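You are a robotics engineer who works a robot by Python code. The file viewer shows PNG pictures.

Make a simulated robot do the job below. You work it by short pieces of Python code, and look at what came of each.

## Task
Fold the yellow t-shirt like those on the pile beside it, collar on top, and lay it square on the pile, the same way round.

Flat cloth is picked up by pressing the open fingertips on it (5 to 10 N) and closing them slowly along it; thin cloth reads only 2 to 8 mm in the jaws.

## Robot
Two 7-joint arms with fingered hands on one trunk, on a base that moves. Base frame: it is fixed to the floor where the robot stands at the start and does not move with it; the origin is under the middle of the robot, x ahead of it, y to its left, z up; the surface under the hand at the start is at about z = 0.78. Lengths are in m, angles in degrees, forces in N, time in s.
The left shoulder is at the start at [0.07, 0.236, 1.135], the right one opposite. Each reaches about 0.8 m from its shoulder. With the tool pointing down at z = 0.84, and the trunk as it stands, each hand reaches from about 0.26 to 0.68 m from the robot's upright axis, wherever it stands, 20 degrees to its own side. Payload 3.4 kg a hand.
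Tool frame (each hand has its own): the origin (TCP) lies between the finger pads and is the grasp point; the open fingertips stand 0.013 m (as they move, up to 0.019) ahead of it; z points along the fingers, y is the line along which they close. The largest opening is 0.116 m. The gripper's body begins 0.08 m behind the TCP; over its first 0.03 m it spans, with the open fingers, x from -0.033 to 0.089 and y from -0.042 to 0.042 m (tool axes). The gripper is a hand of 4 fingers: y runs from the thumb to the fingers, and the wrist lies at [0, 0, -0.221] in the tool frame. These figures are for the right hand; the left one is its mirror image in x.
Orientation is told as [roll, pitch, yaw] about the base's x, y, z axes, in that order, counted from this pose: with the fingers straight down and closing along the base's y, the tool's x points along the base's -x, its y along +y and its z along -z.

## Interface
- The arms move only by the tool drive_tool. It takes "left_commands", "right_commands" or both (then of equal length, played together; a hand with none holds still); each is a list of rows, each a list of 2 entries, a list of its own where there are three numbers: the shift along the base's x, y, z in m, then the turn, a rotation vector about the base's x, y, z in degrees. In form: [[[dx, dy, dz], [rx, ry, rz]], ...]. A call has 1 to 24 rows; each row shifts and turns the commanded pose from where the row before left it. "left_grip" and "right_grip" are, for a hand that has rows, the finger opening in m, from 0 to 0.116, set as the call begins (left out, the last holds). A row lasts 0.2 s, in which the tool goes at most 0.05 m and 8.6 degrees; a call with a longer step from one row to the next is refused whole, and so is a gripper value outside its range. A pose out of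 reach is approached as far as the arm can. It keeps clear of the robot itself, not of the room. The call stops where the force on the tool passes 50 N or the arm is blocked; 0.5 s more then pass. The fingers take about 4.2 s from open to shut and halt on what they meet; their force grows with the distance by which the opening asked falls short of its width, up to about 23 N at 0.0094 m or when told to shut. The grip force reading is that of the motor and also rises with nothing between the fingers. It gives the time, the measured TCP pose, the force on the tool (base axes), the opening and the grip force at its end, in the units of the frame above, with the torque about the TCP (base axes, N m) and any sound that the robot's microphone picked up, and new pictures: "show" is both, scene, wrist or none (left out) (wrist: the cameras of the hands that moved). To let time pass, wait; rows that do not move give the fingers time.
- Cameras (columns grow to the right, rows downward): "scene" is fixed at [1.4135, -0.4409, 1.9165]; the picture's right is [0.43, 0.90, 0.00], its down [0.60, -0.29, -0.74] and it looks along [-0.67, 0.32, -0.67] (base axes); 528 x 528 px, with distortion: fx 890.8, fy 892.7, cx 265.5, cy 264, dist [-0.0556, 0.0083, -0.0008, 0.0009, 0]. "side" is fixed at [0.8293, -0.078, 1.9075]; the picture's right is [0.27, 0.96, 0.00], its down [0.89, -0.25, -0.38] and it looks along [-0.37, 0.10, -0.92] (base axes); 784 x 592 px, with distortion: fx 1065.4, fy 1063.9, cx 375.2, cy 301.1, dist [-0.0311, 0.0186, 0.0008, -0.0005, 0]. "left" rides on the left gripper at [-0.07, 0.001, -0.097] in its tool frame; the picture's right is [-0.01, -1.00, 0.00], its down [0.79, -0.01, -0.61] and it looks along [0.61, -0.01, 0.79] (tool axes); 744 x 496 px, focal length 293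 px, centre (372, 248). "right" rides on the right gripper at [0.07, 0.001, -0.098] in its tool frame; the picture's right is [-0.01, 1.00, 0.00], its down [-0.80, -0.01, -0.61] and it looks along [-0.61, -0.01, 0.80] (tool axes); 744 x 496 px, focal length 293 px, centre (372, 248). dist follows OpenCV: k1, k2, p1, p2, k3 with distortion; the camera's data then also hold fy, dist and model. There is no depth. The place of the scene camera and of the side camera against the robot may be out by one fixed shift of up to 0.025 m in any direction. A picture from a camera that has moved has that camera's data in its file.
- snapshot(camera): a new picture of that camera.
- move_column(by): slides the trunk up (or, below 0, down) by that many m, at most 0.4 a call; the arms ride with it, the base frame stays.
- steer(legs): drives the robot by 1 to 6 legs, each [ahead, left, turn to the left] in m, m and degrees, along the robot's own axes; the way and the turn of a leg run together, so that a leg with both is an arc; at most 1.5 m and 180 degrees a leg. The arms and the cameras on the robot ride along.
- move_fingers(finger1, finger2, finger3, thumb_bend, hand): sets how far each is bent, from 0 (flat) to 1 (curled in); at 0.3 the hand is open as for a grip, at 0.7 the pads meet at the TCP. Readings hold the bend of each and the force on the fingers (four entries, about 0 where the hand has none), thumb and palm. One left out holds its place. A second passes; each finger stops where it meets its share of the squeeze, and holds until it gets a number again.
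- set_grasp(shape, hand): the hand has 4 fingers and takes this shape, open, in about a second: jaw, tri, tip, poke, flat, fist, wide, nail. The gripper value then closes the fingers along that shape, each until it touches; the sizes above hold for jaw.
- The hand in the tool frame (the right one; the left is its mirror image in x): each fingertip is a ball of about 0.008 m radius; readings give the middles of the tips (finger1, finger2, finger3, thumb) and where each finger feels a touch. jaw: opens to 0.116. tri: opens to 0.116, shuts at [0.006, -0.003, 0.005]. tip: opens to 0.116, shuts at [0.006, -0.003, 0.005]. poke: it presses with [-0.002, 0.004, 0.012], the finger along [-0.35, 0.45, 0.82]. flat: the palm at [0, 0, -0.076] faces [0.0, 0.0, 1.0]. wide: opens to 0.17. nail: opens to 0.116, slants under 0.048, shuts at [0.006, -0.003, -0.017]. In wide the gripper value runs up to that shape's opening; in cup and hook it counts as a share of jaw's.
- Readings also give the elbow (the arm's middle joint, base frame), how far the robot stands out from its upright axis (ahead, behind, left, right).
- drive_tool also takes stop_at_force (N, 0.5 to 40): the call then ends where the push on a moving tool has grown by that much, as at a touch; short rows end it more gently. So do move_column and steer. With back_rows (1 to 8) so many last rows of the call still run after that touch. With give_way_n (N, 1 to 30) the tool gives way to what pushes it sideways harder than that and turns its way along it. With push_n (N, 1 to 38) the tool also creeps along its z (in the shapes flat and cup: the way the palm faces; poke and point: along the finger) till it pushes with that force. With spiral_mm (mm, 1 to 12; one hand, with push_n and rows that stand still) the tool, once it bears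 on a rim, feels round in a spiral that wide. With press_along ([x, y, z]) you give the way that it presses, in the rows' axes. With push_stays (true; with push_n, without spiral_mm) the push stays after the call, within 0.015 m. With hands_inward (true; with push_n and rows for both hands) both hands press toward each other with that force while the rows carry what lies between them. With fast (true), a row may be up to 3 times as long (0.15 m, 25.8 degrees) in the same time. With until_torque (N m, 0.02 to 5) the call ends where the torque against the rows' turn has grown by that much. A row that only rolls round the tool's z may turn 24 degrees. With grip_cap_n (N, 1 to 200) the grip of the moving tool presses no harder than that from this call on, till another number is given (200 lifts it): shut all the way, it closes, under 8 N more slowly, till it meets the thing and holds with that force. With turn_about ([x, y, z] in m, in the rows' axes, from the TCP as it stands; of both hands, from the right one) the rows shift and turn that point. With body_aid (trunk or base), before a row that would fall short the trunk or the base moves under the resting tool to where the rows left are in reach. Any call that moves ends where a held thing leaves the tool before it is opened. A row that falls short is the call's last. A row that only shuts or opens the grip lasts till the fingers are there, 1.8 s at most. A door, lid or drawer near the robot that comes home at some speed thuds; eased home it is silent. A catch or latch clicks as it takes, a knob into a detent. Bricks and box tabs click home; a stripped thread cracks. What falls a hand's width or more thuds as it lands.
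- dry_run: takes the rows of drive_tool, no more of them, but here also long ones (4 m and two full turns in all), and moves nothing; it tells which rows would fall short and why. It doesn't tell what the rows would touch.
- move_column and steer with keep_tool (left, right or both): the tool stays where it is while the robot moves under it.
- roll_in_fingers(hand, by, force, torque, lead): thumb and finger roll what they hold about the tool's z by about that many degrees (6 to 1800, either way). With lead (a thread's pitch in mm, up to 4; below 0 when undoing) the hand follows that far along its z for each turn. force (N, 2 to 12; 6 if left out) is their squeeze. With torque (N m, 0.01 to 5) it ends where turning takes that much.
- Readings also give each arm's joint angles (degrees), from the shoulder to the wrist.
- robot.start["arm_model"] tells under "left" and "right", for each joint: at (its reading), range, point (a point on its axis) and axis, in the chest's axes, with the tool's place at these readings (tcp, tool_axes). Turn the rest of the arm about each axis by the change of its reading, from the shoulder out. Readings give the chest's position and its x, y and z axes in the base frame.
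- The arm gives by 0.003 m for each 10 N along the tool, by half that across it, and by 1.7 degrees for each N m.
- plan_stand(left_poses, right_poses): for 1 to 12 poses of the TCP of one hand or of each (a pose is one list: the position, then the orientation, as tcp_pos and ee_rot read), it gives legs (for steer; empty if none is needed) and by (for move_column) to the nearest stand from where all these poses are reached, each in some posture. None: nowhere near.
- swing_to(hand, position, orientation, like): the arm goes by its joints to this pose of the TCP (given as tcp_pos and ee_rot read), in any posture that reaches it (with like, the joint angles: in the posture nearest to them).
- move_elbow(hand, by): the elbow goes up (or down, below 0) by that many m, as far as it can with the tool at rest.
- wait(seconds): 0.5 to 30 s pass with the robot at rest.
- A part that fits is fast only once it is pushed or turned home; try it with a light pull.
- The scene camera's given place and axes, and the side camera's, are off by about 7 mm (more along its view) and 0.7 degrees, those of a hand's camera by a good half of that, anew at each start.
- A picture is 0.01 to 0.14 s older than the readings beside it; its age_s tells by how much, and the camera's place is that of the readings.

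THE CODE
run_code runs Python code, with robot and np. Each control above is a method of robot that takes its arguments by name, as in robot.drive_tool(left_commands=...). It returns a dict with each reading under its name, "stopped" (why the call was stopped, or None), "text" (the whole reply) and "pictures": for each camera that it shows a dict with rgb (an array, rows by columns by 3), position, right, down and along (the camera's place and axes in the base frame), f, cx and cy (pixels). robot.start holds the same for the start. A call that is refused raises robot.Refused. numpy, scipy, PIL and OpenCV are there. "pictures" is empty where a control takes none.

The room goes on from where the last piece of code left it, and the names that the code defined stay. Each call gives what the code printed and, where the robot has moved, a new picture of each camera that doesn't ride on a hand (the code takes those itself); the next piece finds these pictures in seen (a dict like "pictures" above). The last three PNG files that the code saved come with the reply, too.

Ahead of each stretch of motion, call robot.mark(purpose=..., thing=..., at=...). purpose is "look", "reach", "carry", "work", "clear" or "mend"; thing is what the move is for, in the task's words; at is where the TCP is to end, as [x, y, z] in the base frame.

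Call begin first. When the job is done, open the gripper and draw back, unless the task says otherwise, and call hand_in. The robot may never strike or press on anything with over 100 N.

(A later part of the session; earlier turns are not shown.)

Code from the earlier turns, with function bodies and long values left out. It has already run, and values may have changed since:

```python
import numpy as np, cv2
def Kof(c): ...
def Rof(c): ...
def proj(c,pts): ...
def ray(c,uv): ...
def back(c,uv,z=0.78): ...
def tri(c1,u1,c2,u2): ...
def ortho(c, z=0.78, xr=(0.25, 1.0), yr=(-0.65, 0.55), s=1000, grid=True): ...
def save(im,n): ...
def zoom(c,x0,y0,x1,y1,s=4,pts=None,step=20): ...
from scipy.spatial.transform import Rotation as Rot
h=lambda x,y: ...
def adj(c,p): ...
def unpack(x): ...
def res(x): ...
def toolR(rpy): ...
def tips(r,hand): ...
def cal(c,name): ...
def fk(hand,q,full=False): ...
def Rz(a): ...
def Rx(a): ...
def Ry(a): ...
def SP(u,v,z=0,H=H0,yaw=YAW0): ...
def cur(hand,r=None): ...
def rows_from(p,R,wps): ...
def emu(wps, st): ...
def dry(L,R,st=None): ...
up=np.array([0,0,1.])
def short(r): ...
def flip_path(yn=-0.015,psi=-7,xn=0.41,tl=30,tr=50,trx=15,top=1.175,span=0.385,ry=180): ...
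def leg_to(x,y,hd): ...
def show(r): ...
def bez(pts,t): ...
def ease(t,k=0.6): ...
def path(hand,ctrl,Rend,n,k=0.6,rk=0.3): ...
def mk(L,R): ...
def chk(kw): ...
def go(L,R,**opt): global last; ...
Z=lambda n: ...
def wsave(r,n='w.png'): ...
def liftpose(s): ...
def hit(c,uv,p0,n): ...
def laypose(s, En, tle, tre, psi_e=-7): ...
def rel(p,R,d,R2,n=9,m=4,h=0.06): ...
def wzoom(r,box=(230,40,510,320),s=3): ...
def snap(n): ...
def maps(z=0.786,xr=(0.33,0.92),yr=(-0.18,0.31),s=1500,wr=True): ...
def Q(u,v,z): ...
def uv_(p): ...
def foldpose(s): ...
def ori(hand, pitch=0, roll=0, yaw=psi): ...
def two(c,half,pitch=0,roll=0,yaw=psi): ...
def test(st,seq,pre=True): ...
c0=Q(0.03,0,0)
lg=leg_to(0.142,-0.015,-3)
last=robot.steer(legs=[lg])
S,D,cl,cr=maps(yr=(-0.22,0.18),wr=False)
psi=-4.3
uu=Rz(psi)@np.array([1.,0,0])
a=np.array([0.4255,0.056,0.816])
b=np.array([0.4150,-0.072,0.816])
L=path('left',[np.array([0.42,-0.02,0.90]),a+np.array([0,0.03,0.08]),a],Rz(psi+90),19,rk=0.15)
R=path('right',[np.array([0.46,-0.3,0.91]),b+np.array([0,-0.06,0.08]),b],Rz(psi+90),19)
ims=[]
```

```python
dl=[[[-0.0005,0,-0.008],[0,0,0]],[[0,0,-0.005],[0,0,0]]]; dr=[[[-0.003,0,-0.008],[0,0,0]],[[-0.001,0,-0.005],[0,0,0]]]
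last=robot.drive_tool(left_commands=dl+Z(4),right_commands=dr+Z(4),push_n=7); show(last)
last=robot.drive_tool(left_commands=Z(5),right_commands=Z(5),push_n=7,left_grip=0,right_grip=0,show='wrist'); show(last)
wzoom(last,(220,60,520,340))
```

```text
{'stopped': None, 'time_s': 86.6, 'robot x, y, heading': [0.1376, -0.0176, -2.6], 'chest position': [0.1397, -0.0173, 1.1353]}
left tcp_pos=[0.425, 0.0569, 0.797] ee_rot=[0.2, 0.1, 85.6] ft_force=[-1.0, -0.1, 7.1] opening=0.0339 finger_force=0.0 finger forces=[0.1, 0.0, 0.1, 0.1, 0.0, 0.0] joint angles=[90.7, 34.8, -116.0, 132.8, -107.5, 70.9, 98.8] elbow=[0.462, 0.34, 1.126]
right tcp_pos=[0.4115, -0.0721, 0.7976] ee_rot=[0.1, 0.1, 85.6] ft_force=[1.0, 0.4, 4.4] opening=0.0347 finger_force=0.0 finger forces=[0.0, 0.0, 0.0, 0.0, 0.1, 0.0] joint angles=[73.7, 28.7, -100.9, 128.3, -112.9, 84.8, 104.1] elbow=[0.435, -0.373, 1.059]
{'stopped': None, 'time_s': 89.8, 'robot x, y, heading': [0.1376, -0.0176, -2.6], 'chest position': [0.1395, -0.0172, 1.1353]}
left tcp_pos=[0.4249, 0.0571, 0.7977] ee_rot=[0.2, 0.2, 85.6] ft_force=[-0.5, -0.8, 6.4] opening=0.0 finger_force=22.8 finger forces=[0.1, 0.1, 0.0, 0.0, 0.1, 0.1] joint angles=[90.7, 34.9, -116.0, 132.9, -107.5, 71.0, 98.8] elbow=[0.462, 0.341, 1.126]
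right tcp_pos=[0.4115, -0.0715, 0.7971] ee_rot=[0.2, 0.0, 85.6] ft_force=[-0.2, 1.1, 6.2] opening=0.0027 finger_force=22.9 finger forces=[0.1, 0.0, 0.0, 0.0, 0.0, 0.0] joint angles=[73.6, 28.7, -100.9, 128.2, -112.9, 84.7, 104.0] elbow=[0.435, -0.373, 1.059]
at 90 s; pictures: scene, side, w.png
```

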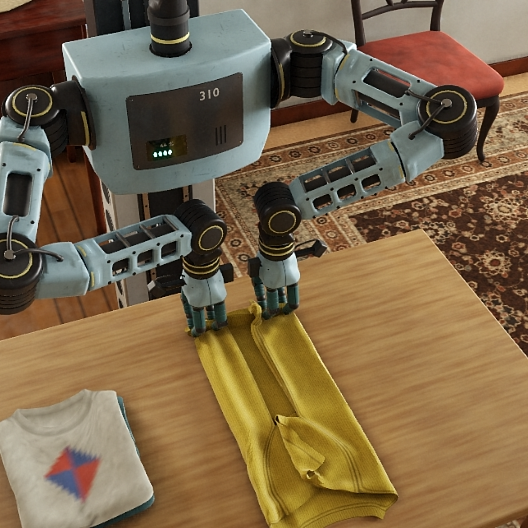

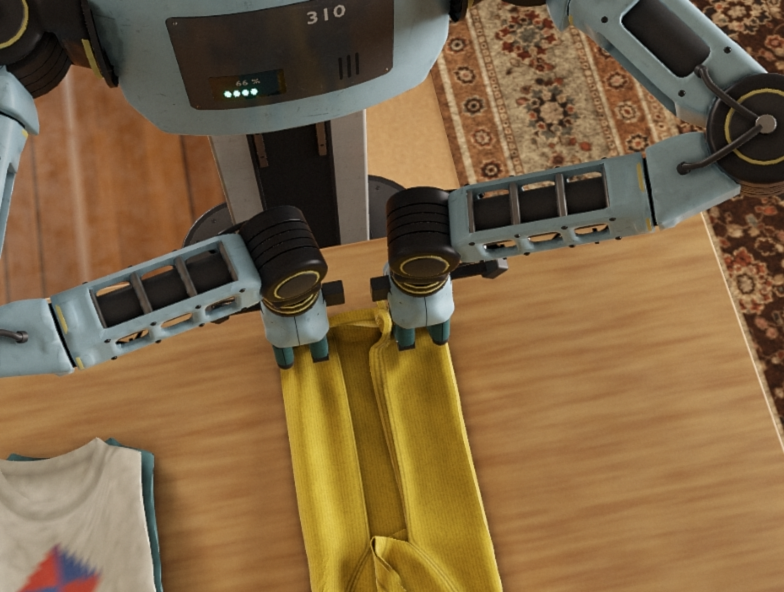

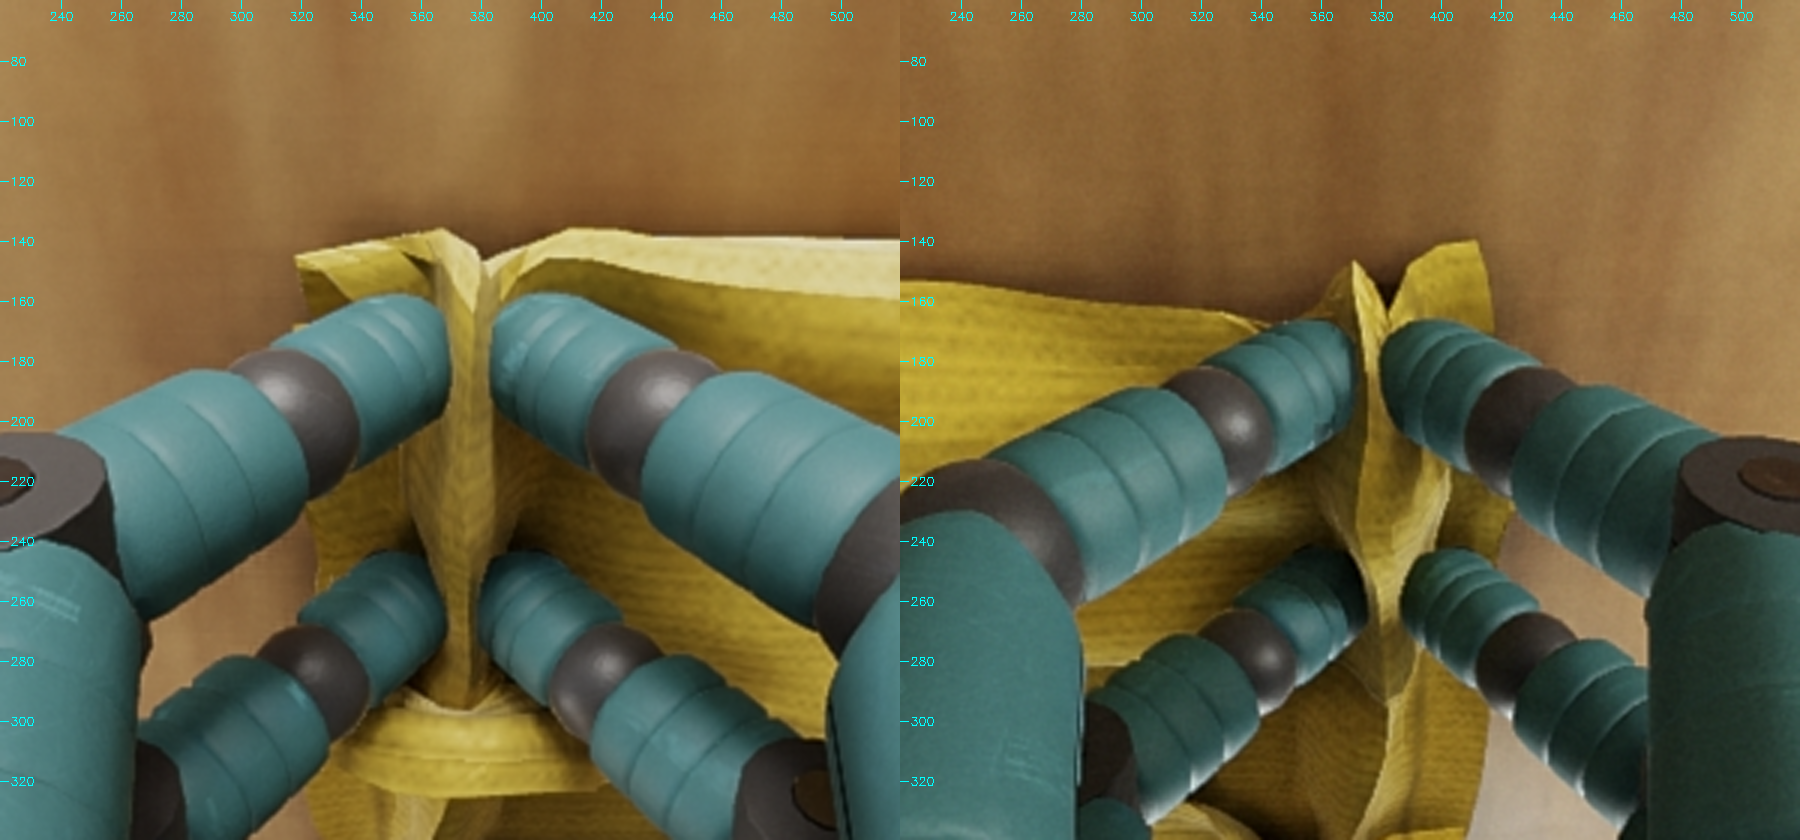

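```python
pn,Rn=cur('left'); pf,Rf=cur('right')
d1=0.06*up; d2=0.19*up+0.01*uu; d3=0.195*up+0.065*uu
robot.mark(purpose='work',thing='yellow t-shirt (cross fold)',at=[float(x) for x in pf+0.28*uu+0.02*up])
r=go(path('left',[pn+d1,pn+d2,pn+d3],Rz(psi+90),14),path('right',[pf+d1,pf+d2,pf+d3],Rz(psi+90),14),show='wrist'); wsave(r)
S,D,cl,cr=maps(yr=(-0.22,0.18),wr=False)
```

```text
left_commands 14 max step 0.0243 0.03
right_commands 14 max step 0.0243 0.02
['every row is in reach']
{'stopped': None, 'time_s': 93.8, 'robot x, y, heading': [0.1376, -0.0176, -2.6], 'chest position': [0.1407, -0.0172, 1.135]}
left tcp_pos=[0.4902, 0.0517, 0.9902] ee_rot=[0.0, -0.1, 85.8] ft_force=[-0.9, 0.4, -0.5] opening=0.0 finger_force=22.9 finger forces=[0.0, 0.1, 0.0, 0.0, 0.1, 0.0] joint angles=[109.1, 38.2, -93.2, 123.4, -73.0, 89.1, 82.8] elbow=[0.444, 0.353, 1.209]
right tcp_pos=[0.4769, -0.0767, 0.9894] ee_rot=[-0.3, 0.0, 85.6] ft_force=[-0.5, 0.1, 0.0] opening=0.0027 finger_force=22.8 finger forces=[0.0, 0.0, 0.1, 0.1, 0.0, 0.0] joint angles=[94.7, 29.3, -79.7, 120.5, -80.4, 98.7, 94.2] elbow=[0.444, -0.376, 1.161]
at 98 s; pictures: scene, side, w.png, a.png
```

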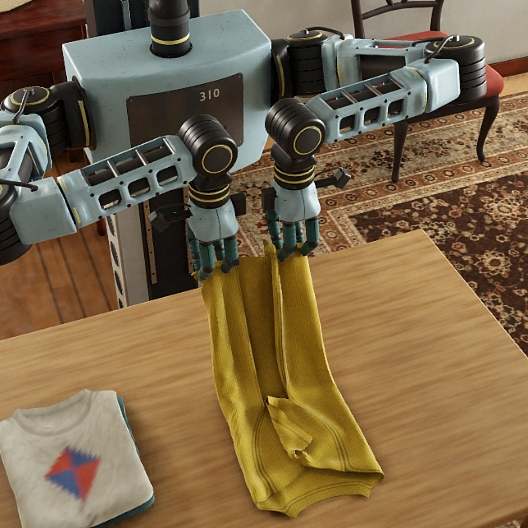

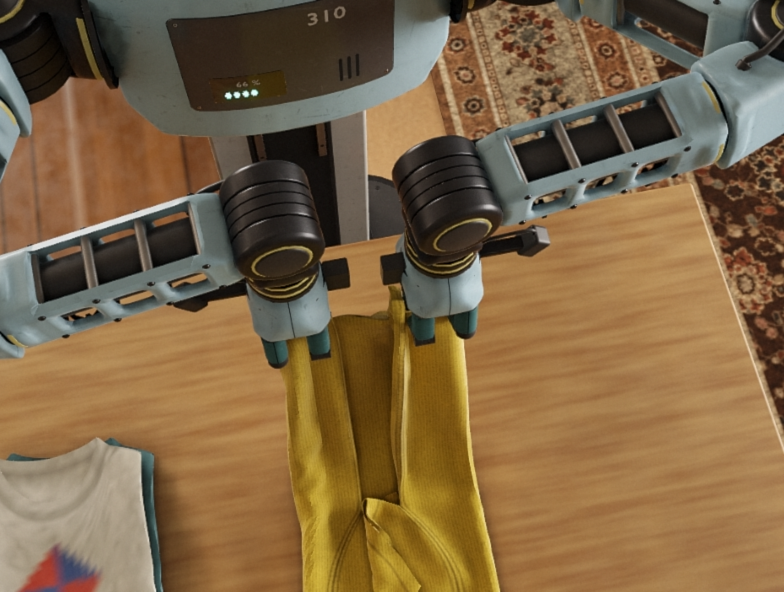

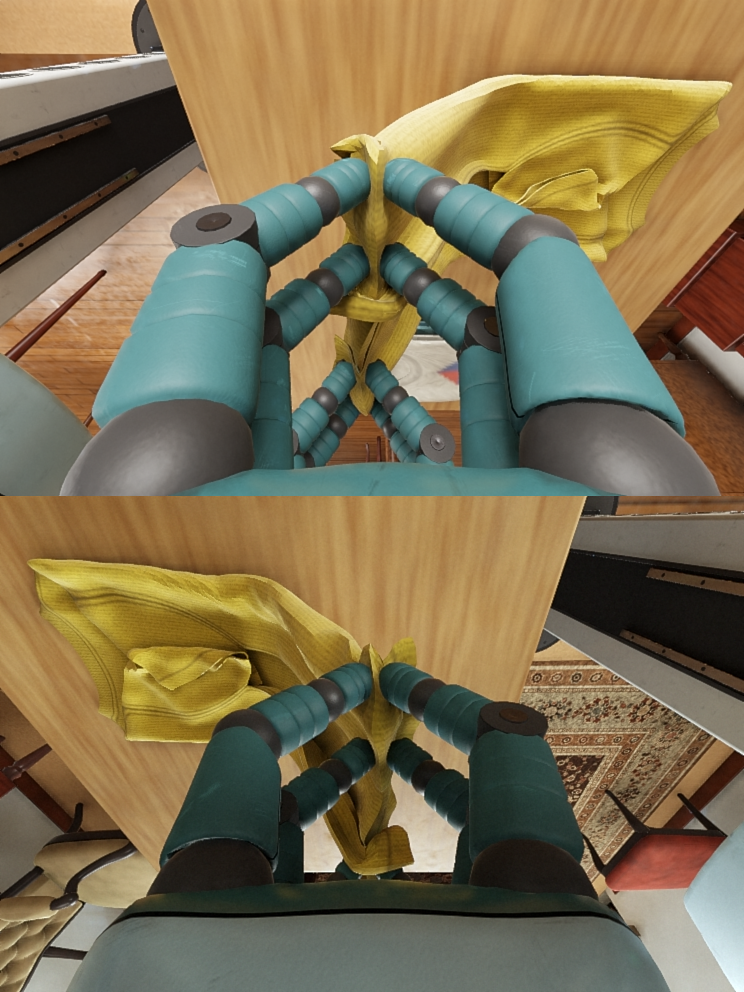

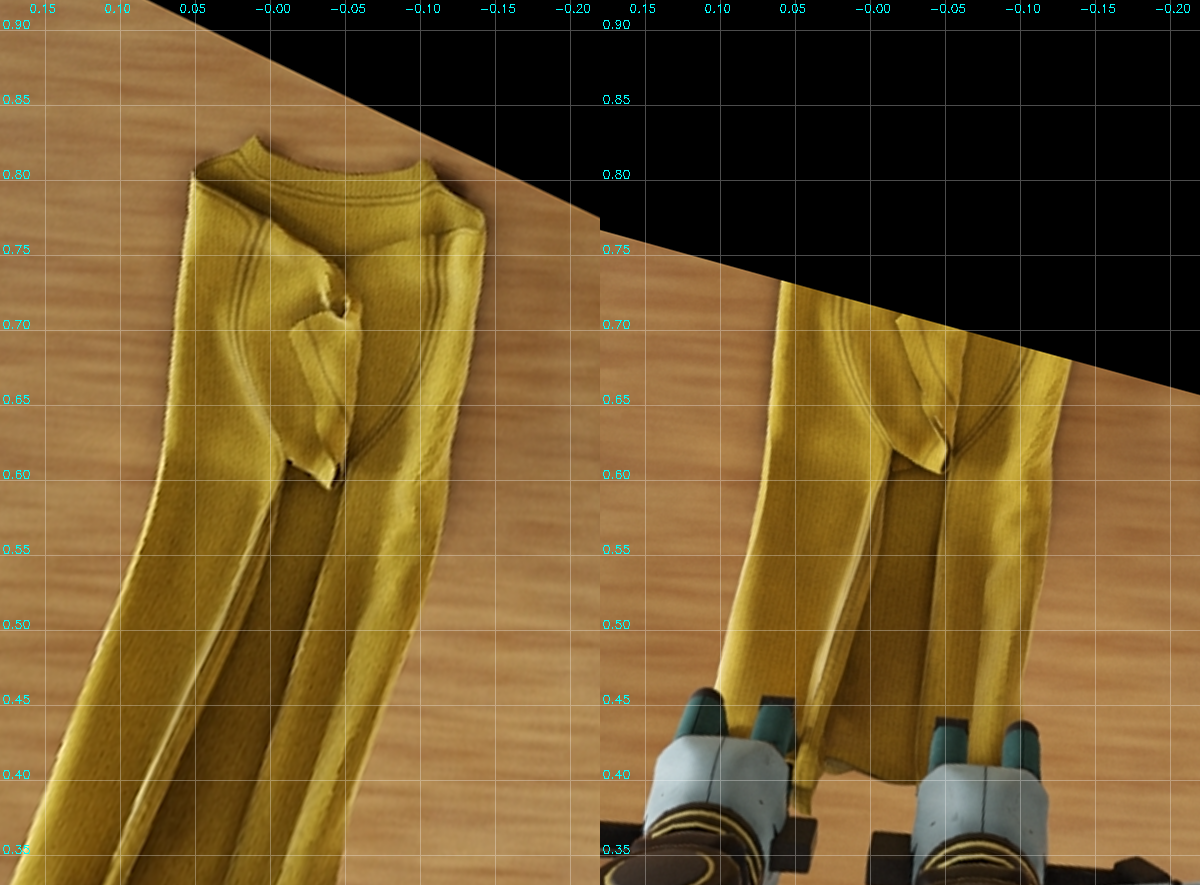

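```python
b=last['robot x, y, heading']
lg=leg_to(b[0]+0.09*uu[0],b[1]+0.09*uu[1],b[2]); print(lg)
last=robot.steer(legs=[lg]); show(last)
pn,Rn=cur('left'); pf,Rf=cur('right')
d1=0.05*uu-0.012*up; d2=0.10*uu-0.07*up
r=go(path('left',[pn+d1,pn+d2],ori('left',14),8),path('right',[pf+d1,pf+d2],ori('right',14),8),show='wrist'); wsave(r)
S,D,cl,cr=maps(yr=(-0.22,0.18),wr=False)
```

```text
[0.08996038741074457, -0.0026699619676599697, 0.0]
{'stopped': None, 'time_s': 101.2, 'robot x, y, heading': [0.2282, -0.0238, -2.3], 'chest position': [0.2329, -0.0236, 1.1349]}
left tcp_pos=[0.5826, 0.0443, 0.9891] ee_rot=[0.1, -0.1, 85.7] ft_force=[-0.7, -0.2, -0.3] opening=0.0004 finger_force=23.1 finger forces=[0.0, 0.0, 0.0, 0.0, 0.0, 0.1] joint angles=[109.0, 38.1, -93.3, 123.3, -73.1, 89.0, 82.8] elbow=[0.536, 0.346, 1.209]
right tcp_pos=[0.5685, -0.0835, 0.9889] ee_rot=[-0.1, 0.0, 85.5] ft_force=[-0.5, -0.1, 0.0] opening=0.0027 finger_force=22.8 finger forces=[0.0, 0.0, 0.1, 0.1, 0.1, 0.0] joint angles=[94.7, 29.3, -79.7, 120.5, -80.3, 98.7, 94.3] elbow=[0.534, -0.383, 1.161]
left_commands 8 max step 0.0209 2.01
right_commands 8 max step 0.0209 2.04
['every row is in reach']
{'stopped': None, 'time_s': 103.9, 'robot x, y, heading': [0.2283, -0.0238, -2.3], 'chest position': [0.2322, -0.0235, 1.135]}
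left tcp_pos=[0.6809, 0.0371, 0.9192] ee_rot=[13.8, 0.1, 85.7] ft_force=[-1.9, -0.5, 0.6] opening=0.0004 finger_force=23.3 finger forces=[0.0, 0.0, 0.0, 0.0, 0.1, 0.0] joint angles=[96.5, 25.9, -98.3, 87.7, -72.2, 91.8, 58.9] elbow=[0.57, 0.292, 1.16]
right tcp_pos=[0.6663, -0.0908, 0.9192] ee_rot=[13.7, 0.2, 85.9] ft_force=[-0.8, -0.3, 0.5] opening=0.0027 finger_force=23.5 finger forces=[0.0, 0.1, 0.1, 0.1, 0.0, 0.1] joint angles=[86.3, 21.7, -85.1, 86.8, -81.2, 98.8, 67.7] elbow=[0.549, -0.349, 1.12]
at 104 s; pictures: scene, side, w.png, a.png
```

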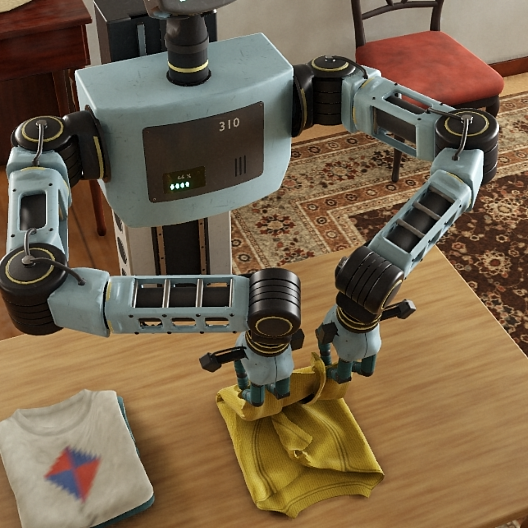

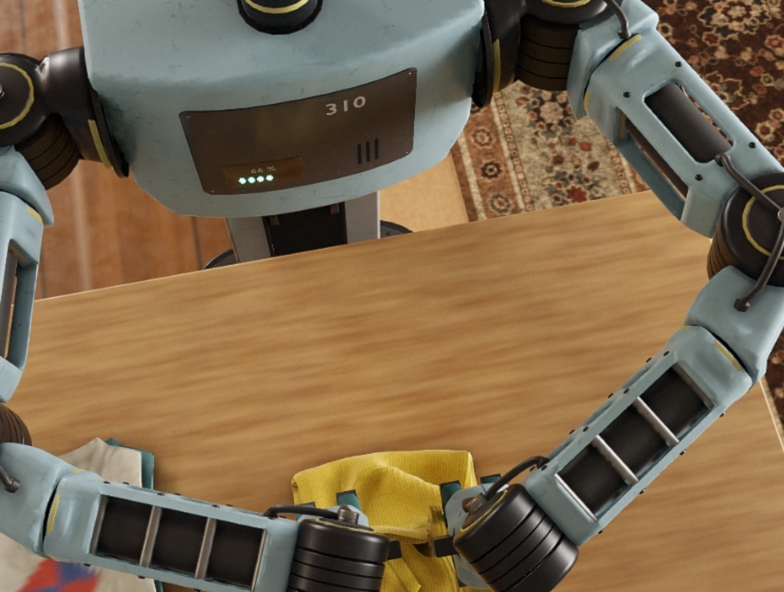

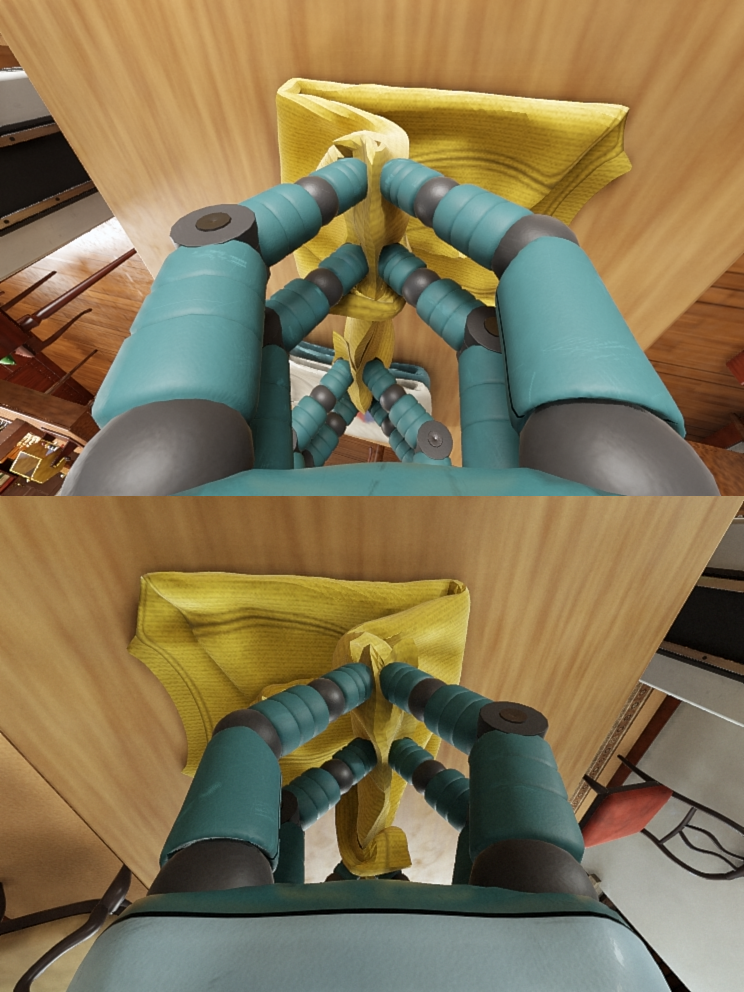

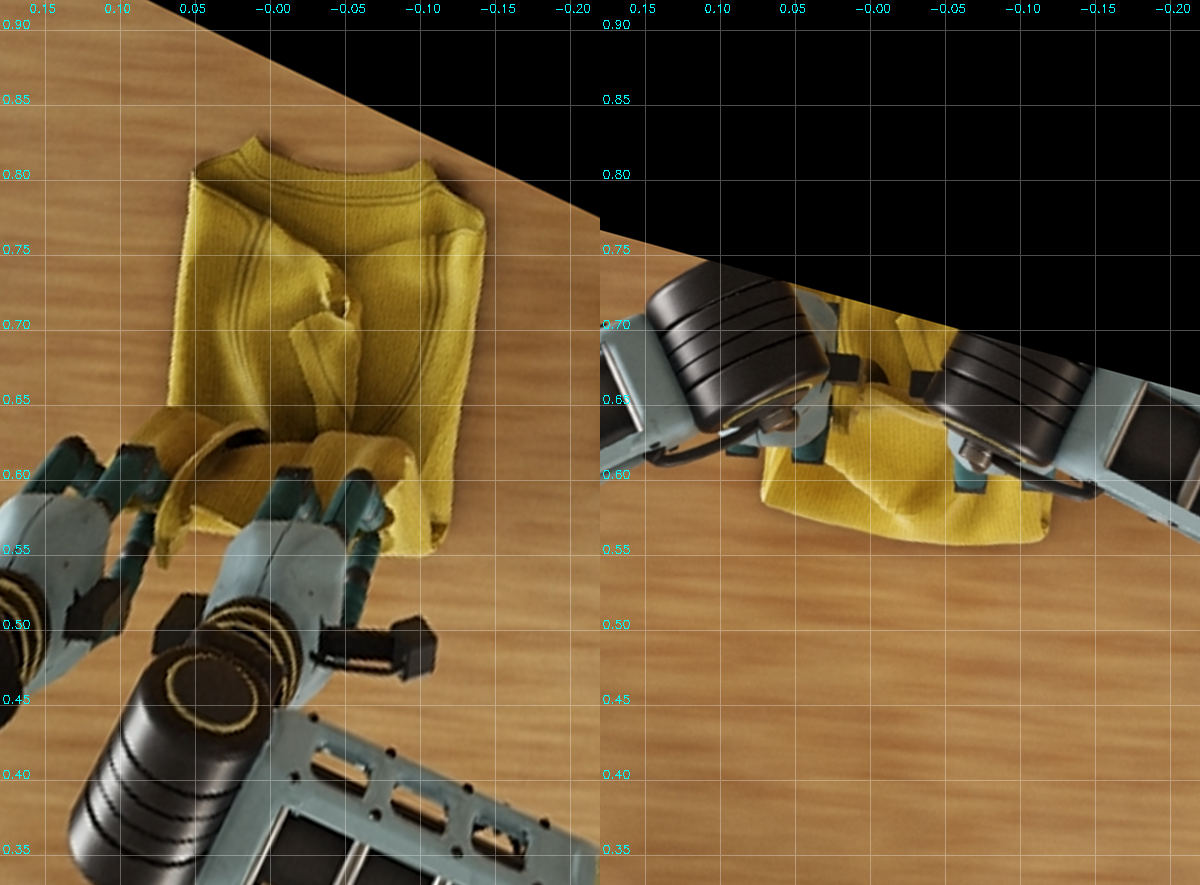

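```python
psi=-6.3; uu=Rz(psi)@np.array([1.,0,0]); vv=Rz(psi)@np.array([0,1.,0])
pn,Rn=cur('left'); pf,Rf=cur('right')
c=np.array([0.747,-0.0415,0.824]); hv=Rz(-7.2)@np.array([0,0.0645,0])
a=c+hv;b=c-hv
L=path('left',[(pn+a)/2+0.012*uu+0.008*up,a],ori('left',24,0,-5.5),8); R=path('right',[(pf+b)/2+0.012*uu+0.008*up,b],ori('right',24,0,-5.5),8)
r=go(L,R,show='wrist'); wsave(r)
S,D,cl,cr=maps(z=0.795,xr=(0.5,0.88),yr=(-0.22,0.14),s=2000,wr=False)
```

```text
left_commands 8 max step 0.0201 1.49
right_commands 8 max step 0.02 1.51
['every row is in reach']
{'stopped': None, 'time_s': 107.2, 'robot x, y, heading': [0.2283, -0.0238, -2.3], 'chest position': [0.2328, -0.0237, 1.1364]}
left tcp_pos=[0.7574, 0.0215, 0.8235] ee_rot=[24.0, -0.1, 84.7] ft_force=[-1.3, -1.1, 1.4] opening=0.0004 finger_force=23.5 finger forces=[0.0, 0.0, 0.0, 0.0, 0.0, 0.0] joint angles=[79.6, -9.1, -95.9, 15.7, -79.8, 101.0, 22.4] elbow=[0.566, 0.126, 1.086]
right tcp_pos=[0.7391, -0.1056, 0.8241] ee_rot=[24.0, -0.3, 84.5] ft_force=[-0.6, -0.3, 0.5] opening=0.0027 finger_force=22.9 finger forces=[0.0, 0.0, 0.0, 0.0, 0.0, 0.0] joint angles=[78.3, 1.2, -89.4, 35.5, -82.4, 99.4, 37.9] elbow=[0.557, -0.251, 1.081]
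at 107 s; pictures: scene, side, w.png, a.png
```

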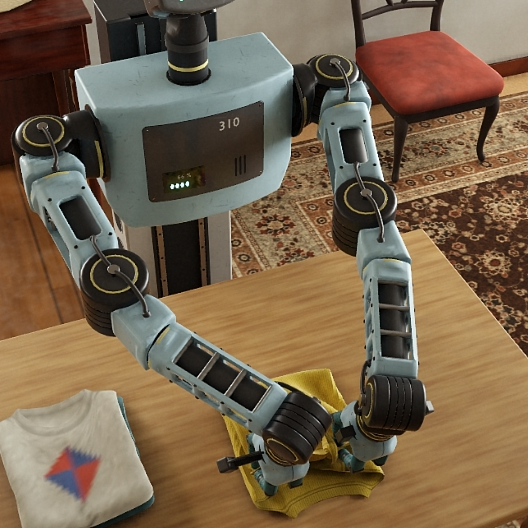

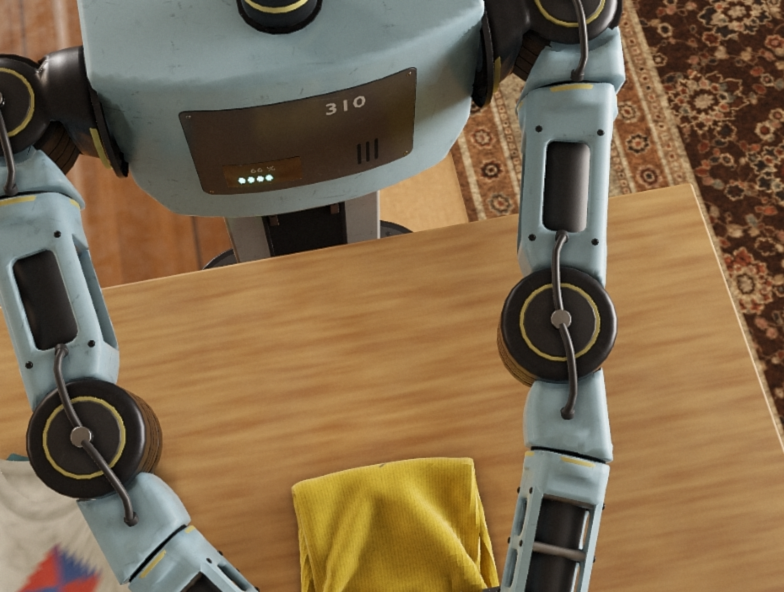

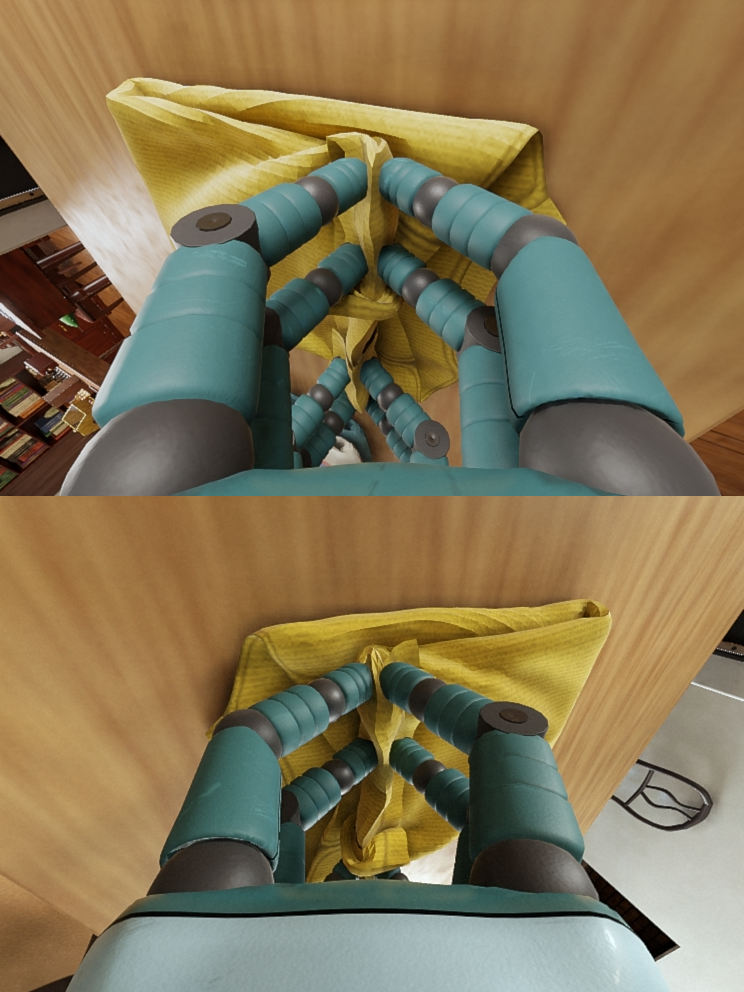

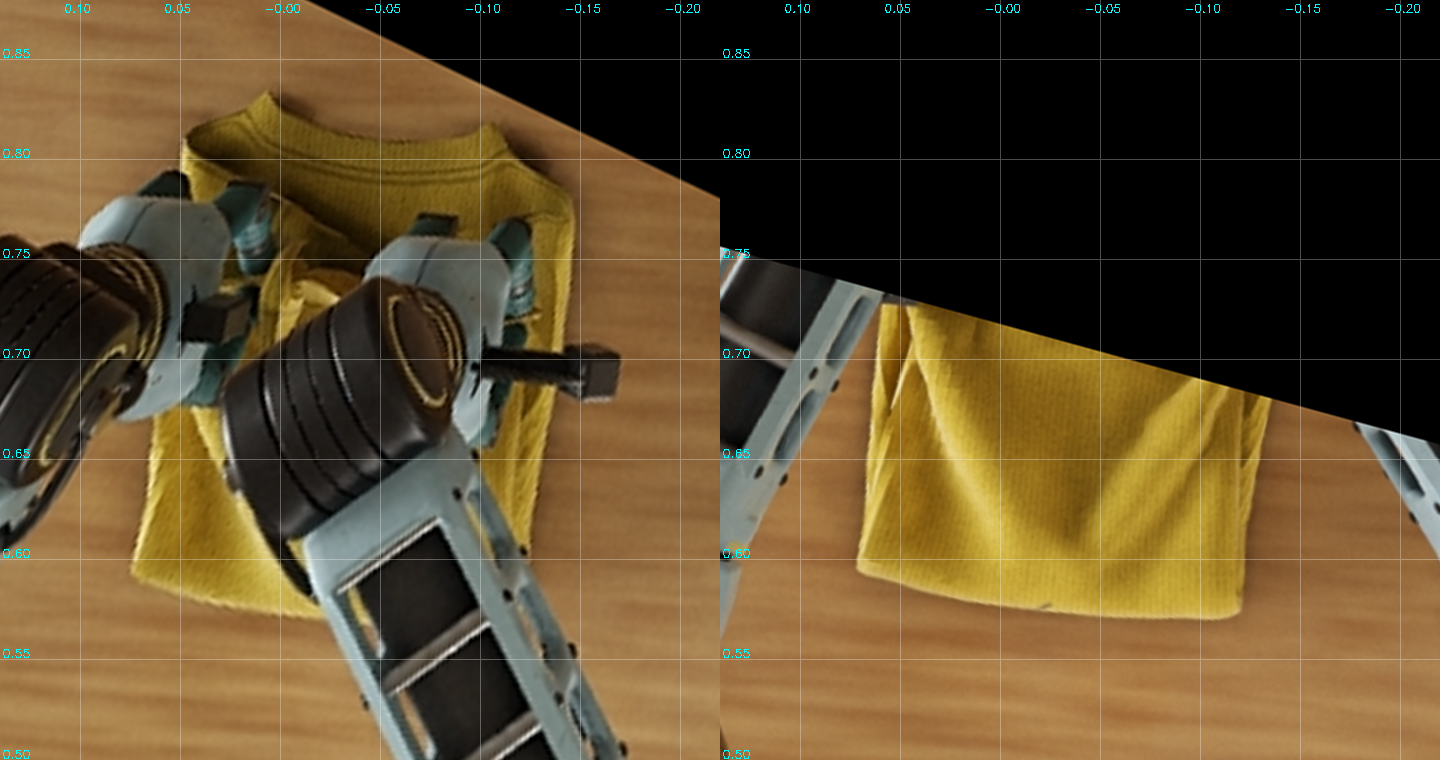

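```python
pn,Rn=cur('left'); pf,Rf=cur('right')
n=8
def comb(p,hand):
    o=[(p+uu*0.048*i/n-up*0.001*i/n,ori(hand,24-24*i/n,0,-5.5)) for i in range(1,n+1)]
    q=o[-1][0]; m=6
    for i in range(1,m+1):
        s=ease(i/m); o.append((bez([q,q+0.025*up+0.025*uu,q+0.07*up+0.0*uu,q+0.08*up-0.04*uu],s),ori(hand,-8*s,0,-5.5)))
    return o
L=comb(pn,'left');R=comb(pf,'right')
robot.mark(purpose='clear',thing='yellow t-shirt',at=[float(x) for x in R[-1][0]])
r=go(L,R,left_grip=0.036,right_grip=0.036,show='wrist'); wsave(r)
S,D,cl,cr=maps(z=0.80,xr=(0.5,0.88),yr=(-0.22,0.14),s=2000,wr=True)
```

```text
left_commands 14 max step 0.0238 3.01
right_commands 14 max step 0.0238 3.01
['every row is in reach']
{'stopped': None, 'time_s': 111.1, 'robot x, y, heading': [0.2283, -0.0238, -2.3], 'chest position': [0.2324, -0.0236, 1.1364]}
left tcp_pos=[0.7636, 0.0212, 0.9037] ee_rot=[-8.2, 0.1, 84.6] ft_force=[-0.7, 0.1, -0.2] opening=0.0371 finger_force=0.0 finger forces=[0.0, 0.0, 0.0, 0.0, 0.0, 0.0] joint angles=[93.6, 24.5, -96.8, 86.9, -93.7, 80.7, 60.1] elbow=[0.573, 0.285, 1.15]
right tcp_pos=[0.7469, -0.1074, 0.9036] ee_rot=[-7.7, 0.1, 84.4] ft_force=[0.2, 0.3, 0.4] opening=0.0378 finger_force=0.1 finger forces=[0.1, 0.0, 0.0, 0.1, 0.0, 0.0] joint angles=[89.5, 23.9, -91.3, 88.4, -97.8, 85.5, 68.0] elbow=[0.546, -0.359, 1.133]
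at 111 s; pictures: scene, side, w.png, a.png, b.png
```

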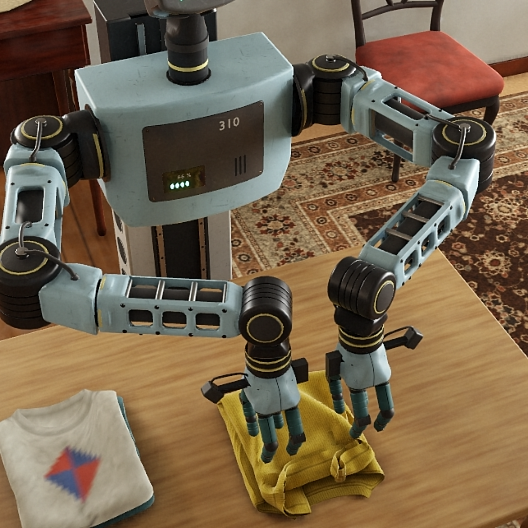

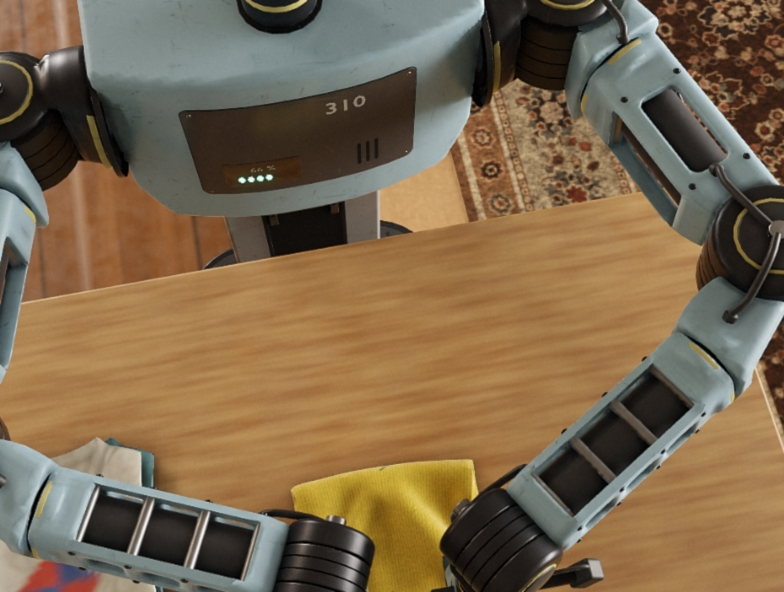

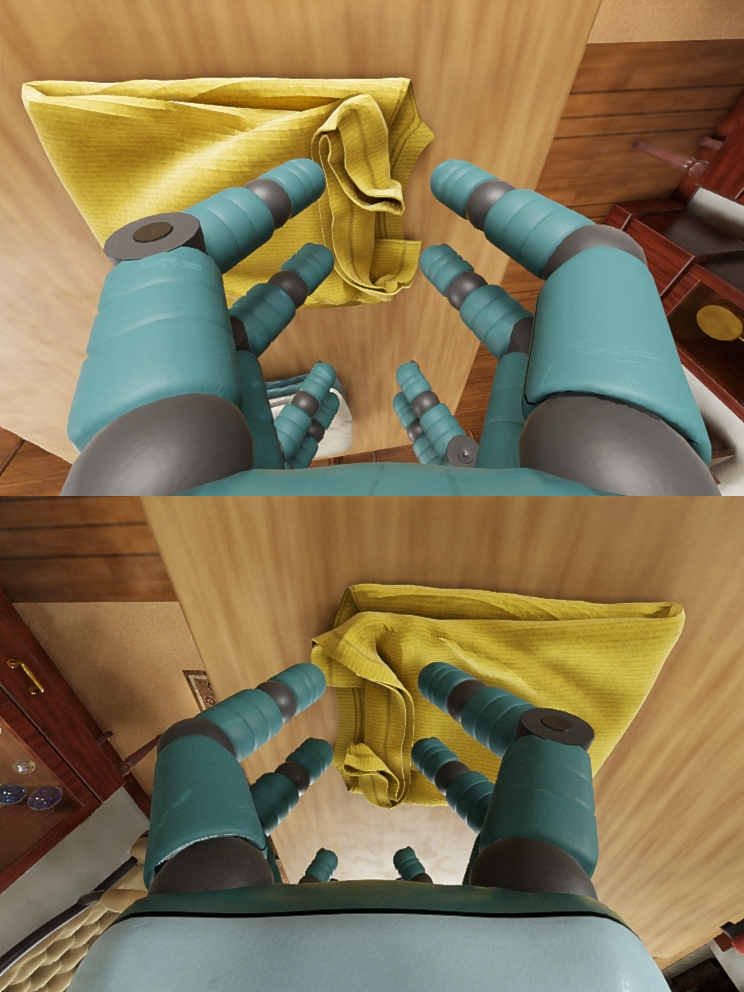

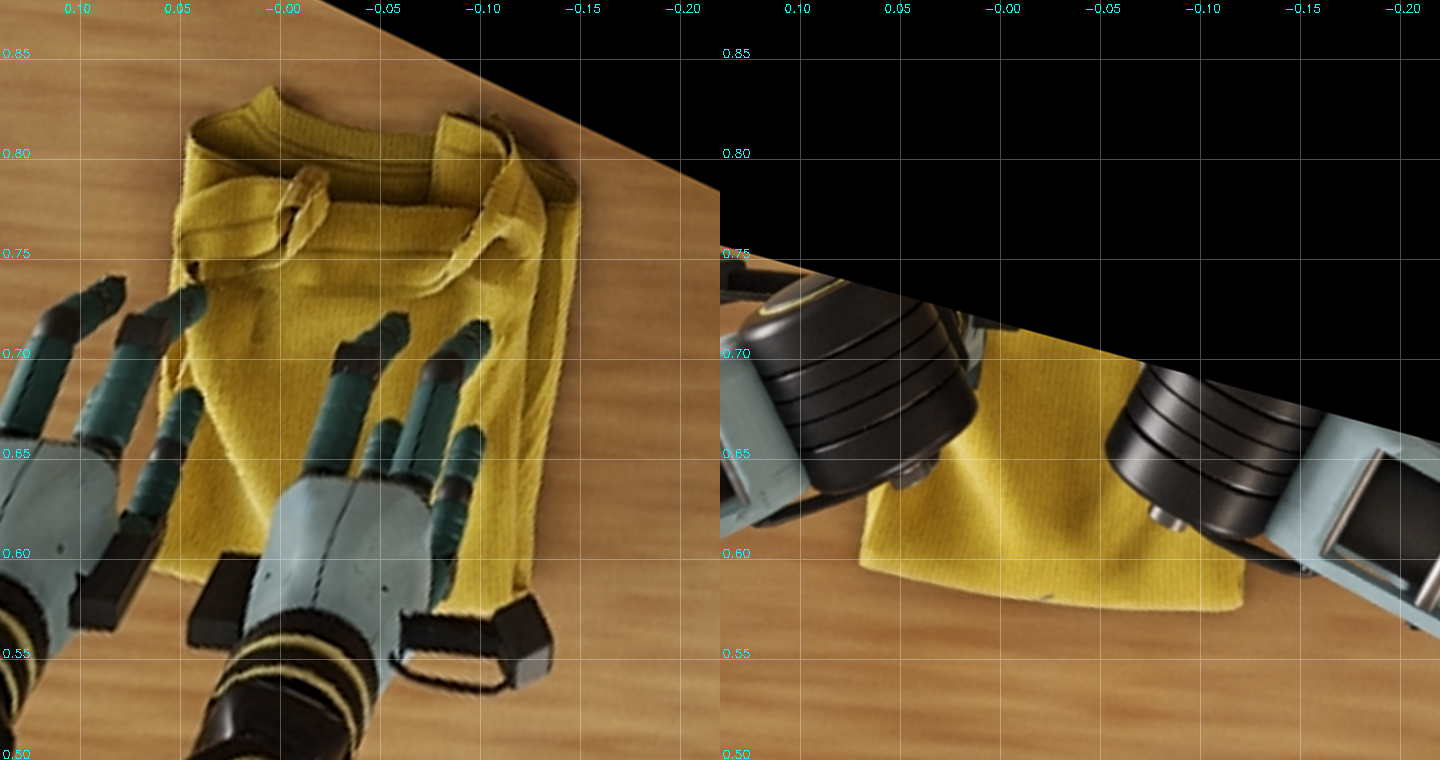

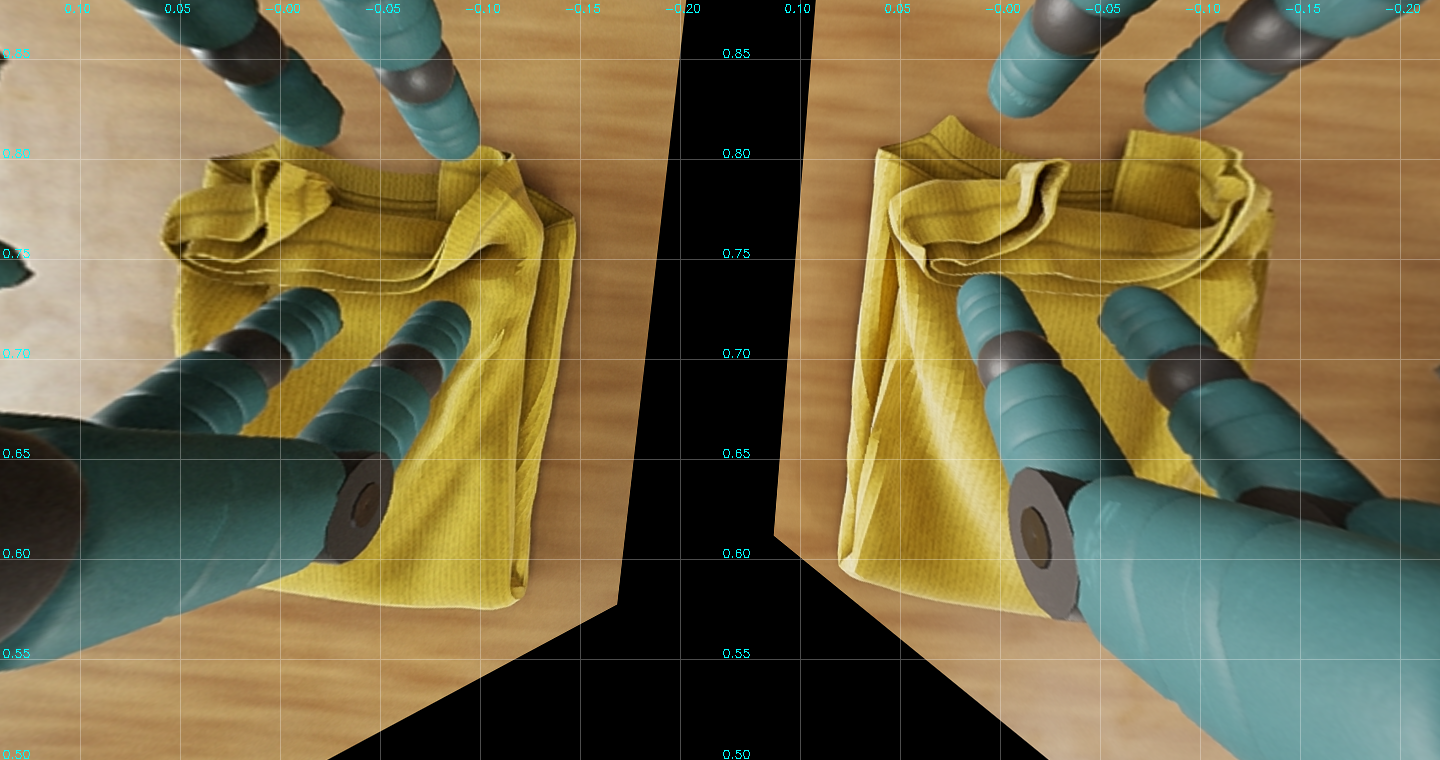

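```python
save(np.hstack([zoom(cl,270,60,450,330,4,step=10),zoom(cr,290,70,470,340,4,step=10)]),'w.png')
save(zoom(S,210,360,400,528,6,step=10),'a.png')
# plane sweep between the two hand cameras
def hmap(c1,c2,xr,yr,zs,s=1000,win=15):
    best=None
    for z in zs:
        g=[cv2.cvtColor(ortho(c,z=z,xr=xr,yr=yr,s=s,grid=False),cv2.COLOR_RGB2GRAY).astype(np.float32) for c in(c1,c2)]
        g=[x-cv2.GaussianBlur(x,(0,0),4) for x in g]
        f=lambda x:cv2.blur(x,(win,win))
        n=f(g[0]*g[1])/np.sqrt(f(g[0]**2)*f(g[1]**2)+1e-3)
        if best is None: best=n; Zm=np.full(n.shape,z)
        else: m=n>best; best[m]=n[m]; Zm[m]=z
    return Zm,best
```

```text
at 111 s; pictures: w.png, a.png
```

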